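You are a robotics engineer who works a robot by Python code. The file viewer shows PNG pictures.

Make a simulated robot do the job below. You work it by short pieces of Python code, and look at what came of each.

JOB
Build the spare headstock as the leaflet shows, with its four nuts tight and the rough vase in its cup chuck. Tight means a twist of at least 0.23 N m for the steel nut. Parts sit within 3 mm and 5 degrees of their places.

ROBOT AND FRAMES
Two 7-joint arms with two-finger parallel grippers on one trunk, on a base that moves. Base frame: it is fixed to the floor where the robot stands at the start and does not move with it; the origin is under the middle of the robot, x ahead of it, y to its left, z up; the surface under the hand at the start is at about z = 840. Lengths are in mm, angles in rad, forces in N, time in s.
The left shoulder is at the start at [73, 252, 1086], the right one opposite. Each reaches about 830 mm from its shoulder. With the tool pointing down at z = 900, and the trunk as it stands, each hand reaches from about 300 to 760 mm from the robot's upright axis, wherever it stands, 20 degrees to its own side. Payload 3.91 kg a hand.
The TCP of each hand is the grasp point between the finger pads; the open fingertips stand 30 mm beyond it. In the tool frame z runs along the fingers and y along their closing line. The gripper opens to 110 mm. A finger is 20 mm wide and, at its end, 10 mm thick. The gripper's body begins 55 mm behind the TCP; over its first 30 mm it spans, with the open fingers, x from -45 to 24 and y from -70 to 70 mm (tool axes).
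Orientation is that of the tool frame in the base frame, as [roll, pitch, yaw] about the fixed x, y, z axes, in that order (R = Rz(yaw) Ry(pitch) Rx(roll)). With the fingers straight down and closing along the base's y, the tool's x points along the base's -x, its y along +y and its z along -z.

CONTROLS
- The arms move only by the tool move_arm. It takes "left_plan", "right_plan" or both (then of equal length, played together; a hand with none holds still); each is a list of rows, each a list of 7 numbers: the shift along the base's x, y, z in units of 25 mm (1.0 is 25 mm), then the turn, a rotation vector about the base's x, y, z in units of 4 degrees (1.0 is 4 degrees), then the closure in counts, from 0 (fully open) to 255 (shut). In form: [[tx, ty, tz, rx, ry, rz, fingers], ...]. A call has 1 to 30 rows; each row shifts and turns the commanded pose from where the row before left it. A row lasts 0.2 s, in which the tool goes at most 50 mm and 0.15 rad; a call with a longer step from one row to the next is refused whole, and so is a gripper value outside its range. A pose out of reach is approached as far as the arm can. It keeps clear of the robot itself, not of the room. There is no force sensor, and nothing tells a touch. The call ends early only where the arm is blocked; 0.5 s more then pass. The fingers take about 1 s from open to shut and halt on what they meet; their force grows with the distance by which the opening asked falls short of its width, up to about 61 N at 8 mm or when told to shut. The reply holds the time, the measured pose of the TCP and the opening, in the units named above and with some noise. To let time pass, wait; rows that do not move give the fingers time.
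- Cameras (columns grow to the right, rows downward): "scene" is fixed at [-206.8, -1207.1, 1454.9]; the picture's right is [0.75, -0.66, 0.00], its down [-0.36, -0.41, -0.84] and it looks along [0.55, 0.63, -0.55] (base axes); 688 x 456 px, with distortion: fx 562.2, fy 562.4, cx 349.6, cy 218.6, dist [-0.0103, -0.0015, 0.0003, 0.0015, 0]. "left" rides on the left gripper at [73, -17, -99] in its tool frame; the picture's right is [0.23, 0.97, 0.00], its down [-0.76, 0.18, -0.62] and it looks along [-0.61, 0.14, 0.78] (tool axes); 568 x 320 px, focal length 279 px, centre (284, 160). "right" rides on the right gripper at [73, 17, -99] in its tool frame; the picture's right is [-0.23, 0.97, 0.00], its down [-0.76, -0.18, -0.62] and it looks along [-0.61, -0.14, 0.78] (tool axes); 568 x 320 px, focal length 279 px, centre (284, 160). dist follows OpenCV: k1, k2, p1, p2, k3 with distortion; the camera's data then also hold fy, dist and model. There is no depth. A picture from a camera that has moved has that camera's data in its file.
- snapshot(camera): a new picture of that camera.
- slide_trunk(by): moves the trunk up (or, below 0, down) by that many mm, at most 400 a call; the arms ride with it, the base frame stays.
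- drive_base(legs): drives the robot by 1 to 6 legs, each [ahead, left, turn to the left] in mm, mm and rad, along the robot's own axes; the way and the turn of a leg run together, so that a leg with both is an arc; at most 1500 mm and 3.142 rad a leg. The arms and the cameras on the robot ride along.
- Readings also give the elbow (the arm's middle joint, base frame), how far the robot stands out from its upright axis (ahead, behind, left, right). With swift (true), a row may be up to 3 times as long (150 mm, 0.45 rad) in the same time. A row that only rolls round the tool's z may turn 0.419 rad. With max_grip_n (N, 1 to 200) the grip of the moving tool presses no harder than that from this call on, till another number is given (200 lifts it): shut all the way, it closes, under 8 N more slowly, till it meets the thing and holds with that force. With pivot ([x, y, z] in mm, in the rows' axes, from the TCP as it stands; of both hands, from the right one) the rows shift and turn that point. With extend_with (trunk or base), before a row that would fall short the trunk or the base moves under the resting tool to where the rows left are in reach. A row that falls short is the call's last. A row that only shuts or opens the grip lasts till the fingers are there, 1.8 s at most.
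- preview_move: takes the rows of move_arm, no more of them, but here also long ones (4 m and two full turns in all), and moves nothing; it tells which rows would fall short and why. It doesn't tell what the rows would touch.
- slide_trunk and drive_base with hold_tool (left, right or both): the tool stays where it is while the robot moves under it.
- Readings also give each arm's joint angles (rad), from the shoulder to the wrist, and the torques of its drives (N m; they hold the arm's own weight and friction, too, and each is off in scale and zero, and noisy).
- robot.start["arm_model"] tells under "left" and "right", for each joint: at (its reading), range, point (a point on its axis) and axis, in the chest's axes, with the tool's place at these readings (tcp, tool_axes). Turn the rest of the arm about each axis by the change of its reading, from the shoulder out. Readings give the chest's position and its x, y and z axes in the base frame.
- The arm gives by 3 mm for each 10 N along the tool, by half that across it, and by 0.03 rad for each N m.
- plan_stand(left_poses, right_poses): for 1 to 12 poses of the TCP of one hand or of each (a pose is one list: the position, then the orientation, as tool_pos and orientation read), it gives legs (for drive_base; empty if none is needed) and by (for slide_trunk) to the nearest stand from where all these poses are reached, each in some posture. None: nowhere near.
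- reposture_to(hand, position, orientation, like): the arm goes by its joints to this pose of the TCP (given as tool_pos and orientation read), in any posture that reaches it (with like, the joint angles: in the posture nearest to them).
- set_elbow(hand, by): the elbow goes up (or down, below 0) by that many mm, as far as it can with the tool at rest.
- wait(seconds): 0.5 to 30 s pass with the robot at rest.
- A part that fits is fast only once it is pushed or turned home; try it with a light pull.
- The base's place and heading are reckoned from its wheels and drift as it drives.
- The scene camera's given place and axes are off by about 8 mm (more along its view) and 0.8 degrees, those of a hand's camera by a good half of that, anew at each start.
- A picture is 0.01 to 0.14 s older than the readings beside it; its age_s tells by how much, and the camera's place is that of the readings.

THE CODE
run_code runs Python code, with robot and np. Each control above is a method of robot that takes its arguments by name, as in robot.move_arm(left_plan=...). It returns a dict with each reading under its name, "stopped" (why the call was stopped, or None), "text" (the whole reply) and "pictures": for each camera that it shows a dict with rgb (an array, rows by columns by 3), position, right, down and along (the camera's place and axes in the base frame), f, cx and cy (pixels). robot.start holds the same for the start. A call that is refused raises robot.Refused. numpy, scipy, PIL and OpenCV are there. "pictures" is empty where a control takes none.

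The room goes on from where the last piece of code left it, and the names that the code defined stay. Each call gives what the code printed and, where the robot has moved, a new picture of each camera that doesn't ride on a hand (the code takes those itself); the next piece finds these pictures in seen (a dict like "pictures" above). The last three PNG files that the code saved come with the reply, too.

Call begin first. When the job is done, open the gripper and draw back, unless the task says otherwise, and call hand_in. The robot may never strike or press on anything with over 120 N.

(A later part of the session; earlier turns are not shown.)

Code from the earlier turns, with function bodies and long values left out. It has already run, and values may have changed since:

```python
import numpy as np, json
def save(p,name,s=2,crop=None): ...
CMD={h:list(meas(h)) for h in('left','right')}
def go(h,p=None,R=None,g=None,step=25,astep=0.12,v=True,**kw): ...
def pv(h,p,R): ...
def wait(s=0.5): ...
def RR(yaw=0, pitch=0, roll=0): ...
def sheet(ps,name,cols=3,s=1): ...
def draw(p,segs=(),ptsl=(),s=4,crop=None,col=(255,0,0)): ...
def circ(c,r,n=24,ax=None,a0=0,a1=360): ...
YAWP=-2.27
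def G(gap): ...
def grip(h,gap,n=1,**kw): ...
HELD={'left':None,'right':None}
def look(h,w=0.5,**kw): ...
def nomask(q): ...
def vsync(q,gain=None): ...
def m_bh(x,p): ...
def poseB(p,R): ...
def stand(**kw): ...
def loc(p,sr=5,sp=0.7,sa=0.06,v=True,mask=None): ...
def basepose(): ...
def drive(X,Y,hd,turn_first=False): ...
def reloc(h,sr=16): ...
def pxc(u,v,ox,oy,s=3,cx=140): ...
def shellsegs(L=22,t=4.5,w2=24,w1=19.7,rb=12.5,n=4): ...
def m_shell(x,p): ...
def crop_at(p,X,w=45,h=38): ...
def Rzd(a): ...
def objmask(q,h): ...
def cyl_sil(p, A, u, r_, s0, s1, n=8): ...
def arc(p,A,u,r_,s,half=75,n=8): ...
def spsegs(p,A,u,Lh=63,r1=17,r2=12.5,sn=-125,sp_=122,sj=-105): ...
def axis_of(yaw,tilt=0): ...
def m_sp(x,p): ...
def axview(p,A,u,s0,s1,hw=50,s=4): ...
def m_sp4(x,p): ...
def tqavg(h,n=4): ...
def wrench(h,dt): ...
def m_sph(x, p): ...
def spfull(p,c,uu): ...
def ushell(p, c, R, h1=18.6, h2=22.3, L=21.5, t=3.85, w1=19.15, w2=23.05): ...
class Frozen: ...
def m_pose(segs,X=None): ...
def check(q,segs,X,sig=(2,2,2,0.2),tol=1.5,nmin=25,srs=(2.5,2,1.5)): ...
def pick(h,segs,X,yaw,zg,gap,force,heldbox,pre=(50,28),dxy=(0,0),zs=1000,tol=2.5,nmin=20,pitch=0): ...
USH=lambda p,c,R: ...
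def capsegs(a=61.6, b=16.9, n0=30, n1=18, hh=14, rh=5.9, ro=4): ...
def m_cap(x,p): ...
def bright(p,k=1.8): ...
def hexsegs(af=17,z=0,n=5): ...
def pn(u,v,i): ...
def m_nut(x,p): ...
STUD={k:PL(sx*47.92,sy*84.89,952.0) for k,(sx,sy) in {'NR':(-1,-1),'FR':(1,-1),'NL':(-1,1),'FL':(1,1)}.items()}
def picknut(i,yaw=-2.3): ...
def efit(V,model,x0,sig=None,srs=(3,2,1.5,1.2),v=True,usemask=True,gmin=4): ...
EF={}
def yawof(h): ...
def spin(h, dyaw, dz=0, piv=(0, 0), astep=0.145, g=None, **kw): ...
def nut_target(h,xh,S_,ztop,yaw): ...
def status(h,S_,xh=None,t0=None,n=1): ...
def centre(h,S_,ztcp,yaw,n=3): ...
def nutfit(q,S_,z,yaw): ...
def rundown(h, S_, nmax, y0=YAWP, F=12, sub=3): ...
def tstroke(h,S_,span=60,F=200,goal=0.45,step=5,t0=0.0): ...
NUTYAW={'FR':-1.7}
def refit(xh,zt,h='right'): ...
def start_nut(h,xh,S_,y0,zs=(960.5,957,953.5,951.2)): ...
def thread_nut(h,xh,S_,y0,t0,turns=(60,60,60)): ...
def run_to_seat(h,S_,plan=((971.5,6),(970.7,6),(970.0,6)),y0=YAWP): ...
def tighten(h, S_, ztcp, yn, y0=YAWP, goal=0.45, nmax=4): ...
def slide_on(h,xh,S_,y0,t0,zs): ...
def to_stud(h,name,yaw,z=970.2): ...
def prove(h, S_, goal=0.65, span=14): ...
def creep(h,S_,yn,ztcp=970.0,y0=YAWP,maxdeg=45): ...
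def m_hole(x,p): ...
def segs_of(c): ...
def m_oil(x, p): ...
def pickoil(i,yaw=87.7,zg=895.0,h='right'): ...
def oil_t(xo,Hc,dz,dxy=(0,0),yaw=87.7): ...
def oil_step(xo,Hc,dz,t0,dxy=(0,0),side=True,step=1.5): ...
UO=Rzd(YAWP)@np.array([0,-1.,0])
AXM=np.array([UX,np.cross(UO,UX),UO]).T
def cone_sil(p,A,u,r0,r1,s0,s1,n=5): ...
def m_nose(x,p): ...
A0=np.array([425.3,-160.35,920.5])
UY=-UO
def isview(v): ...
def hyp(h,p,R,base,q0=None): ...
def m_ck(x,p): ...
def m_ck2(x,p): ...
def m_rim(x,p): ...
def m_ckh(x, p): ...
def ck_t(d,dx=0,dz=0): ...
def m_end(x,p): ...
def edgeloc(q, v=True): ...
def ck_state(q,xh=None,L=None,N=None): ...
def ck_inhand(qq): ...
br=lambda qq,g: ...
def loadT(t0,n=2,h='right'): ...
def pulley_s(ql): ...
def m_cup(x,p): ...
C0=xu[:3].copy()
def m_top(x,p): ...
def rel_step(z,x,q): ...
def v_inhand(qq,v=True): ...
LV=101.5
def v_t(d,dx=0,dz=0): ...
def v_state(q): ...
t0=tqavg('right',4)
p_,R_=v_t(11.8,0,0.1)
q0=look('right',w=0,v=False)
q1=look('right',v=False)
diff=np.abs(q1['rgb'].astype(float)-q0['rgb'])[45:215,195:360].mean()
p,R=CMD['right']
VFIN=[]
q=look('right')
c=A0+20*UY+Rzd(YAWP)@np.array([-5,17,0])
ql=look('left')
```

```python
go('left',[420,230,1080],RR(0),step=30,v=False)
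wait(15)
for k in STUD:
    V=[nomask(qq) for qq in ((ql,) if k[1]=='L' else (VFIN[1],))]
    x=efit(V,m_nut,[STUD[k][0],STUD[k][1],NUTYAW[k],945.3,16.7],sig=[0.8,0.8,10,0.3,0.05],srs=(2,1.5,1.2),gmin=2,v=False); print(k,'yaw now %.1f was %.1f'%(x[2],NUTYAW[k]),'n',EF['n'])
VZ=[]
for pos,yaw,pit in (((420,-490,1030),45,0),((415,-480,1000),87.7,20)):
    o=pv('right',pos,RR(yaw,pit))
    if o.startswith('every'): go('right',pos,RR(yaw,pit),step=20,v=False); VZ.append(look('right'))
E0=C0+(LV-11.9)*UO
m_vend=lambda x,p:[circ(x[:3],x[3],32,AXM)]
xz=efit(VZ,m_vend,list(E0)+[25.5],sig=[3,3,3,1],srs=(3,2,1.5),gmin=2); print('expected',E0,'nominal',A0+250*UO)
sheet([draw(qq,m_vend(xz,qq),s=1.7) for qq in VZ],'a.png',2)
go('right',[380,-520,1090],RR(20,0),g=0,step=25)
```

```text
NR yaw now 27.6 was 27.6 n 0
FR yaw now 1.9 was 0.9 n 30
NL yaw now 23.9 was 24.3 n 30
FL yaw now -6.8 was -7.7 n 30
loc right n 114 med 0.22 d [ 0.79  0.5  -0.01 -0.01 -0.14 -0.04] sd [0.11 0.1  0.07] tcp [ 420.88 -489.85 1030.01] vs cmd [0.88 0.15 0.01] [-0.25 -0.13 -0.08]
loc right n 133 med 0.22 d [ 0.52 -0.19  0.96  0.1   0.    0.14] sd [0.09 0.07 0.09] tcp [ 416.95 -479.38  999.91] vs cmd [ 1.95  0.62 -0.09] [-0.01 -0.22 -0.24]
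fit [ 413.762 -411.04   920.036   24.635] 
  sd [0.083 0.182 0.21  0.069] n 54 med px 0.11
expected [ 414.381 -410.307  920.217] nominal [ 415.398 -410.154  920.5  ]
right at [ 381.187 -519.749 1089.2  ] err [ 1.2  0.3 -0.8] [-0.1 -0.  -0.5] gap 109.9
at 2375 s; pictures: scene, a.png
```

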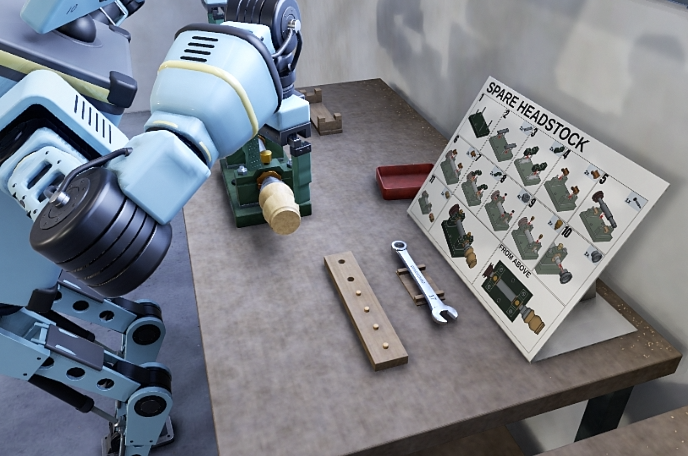

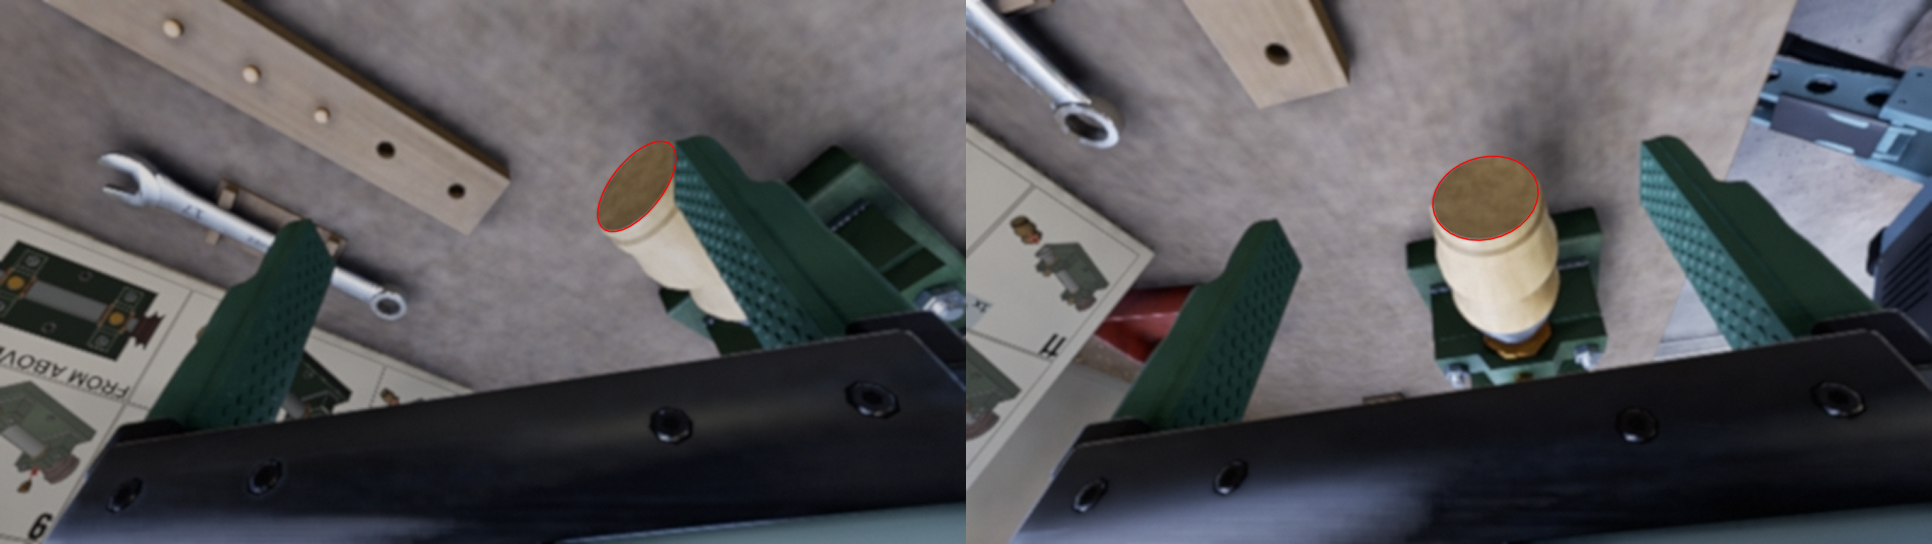

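```python
ims=[]
for h,ks,home in (('right',('NR','FR'),[380,-520,1090]),('left',('NL','FL'),[420,230,1080])):
    for k in ks:
        S_=STUD[k]; o=pv(h,[S_[0],S_[1],1030],RR(YAWP))
        if not o.startswith('every'): print(k,o[:200]); continue
        go(h,[S_[0],S_[1],1030],RR(YAWP),g=G(40),step=25,v=False); q=look(h,v=False); vsync(q)
        go(h,[S_[0],S_[1],998],RR(YAWP),step=8,v=False)
        ys=[]
        for i in range(3):
            q=look(h,v=False); x=efit([nomask(q)],m_nut,[S_[0],S_[1],NUTYAW[k],945.5,16.7],sig=[0.15,0.15,10,2,0.05],srs=(2,1.5,1.2),gmin=2,v=False); ys.append(round(float(x[2]),1))
        print(k,'yaw',ys,'was %.1f'%NUTYAW[k],'z %.1f'%x[3],'n',EF['n']); ims.append(draw(q,m_nut(x,q),s=6,crop=crop_at(q,[S_[0],S_[1],946],38,34)))
        go(h,[S_[0],S_[1],1030],RR(YAWP),step=10,v=False)
    go(h,home,RR(0),g=0,step=25)
sheet(ims,'a.png',4)
```

```text
NR yaw [28.5, 28.5, 28.3] was 27.6 z 946.8 n 30
FR right hand would fall short: row 1, 2 (row 1: joint 2 at its end (1 is at the shoulder); short by 20.0 mm and 0.0 rad; another posture of the arm reaches the last pose; with extend_with the robot look
right at [ 378.955 -520.079 1089.3  ] err [-1.  -0.1 -0.7] [ 0.2  0.1 -0.4] gap 109.5
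NL yaw [24.3, 24.6, 24.4] was 24.3 z 945.7 n 30
FL yaw [-7.2, -7.2, -7.0] was -7.7 z 945.1 n 30
left at [ 418.753  228.92  1081.2  ] err [-1.2 -1.1  1.2] [-0.  -0.1 -0.1] gap 110.0
at 2402 s; pictures: scene, a.png
```

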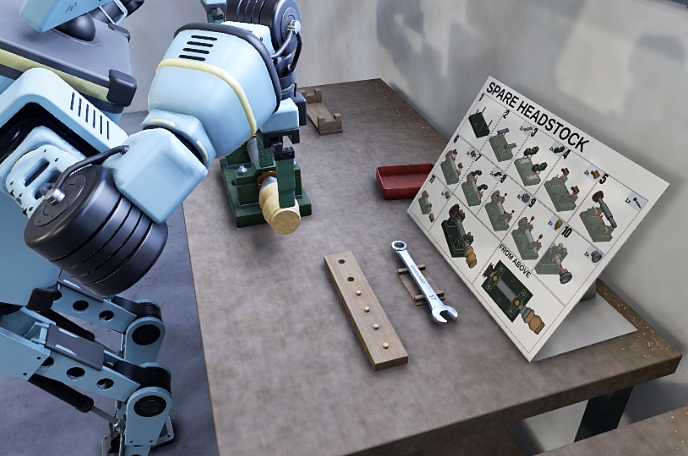

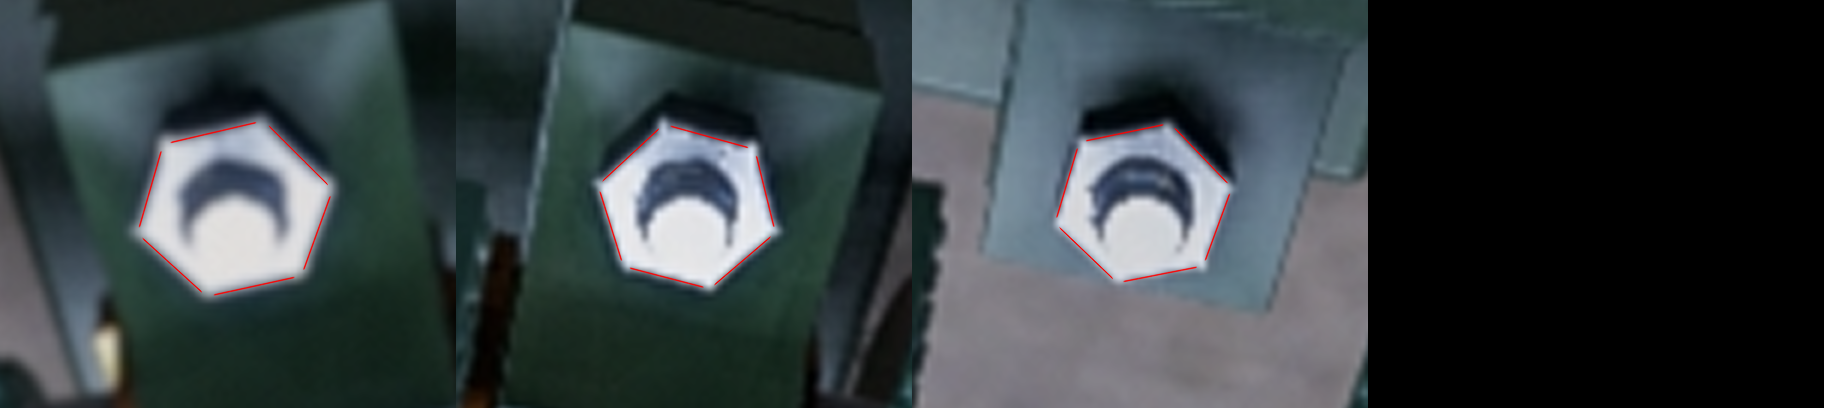

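Request:
hand_in()

```text
Handed in.
```

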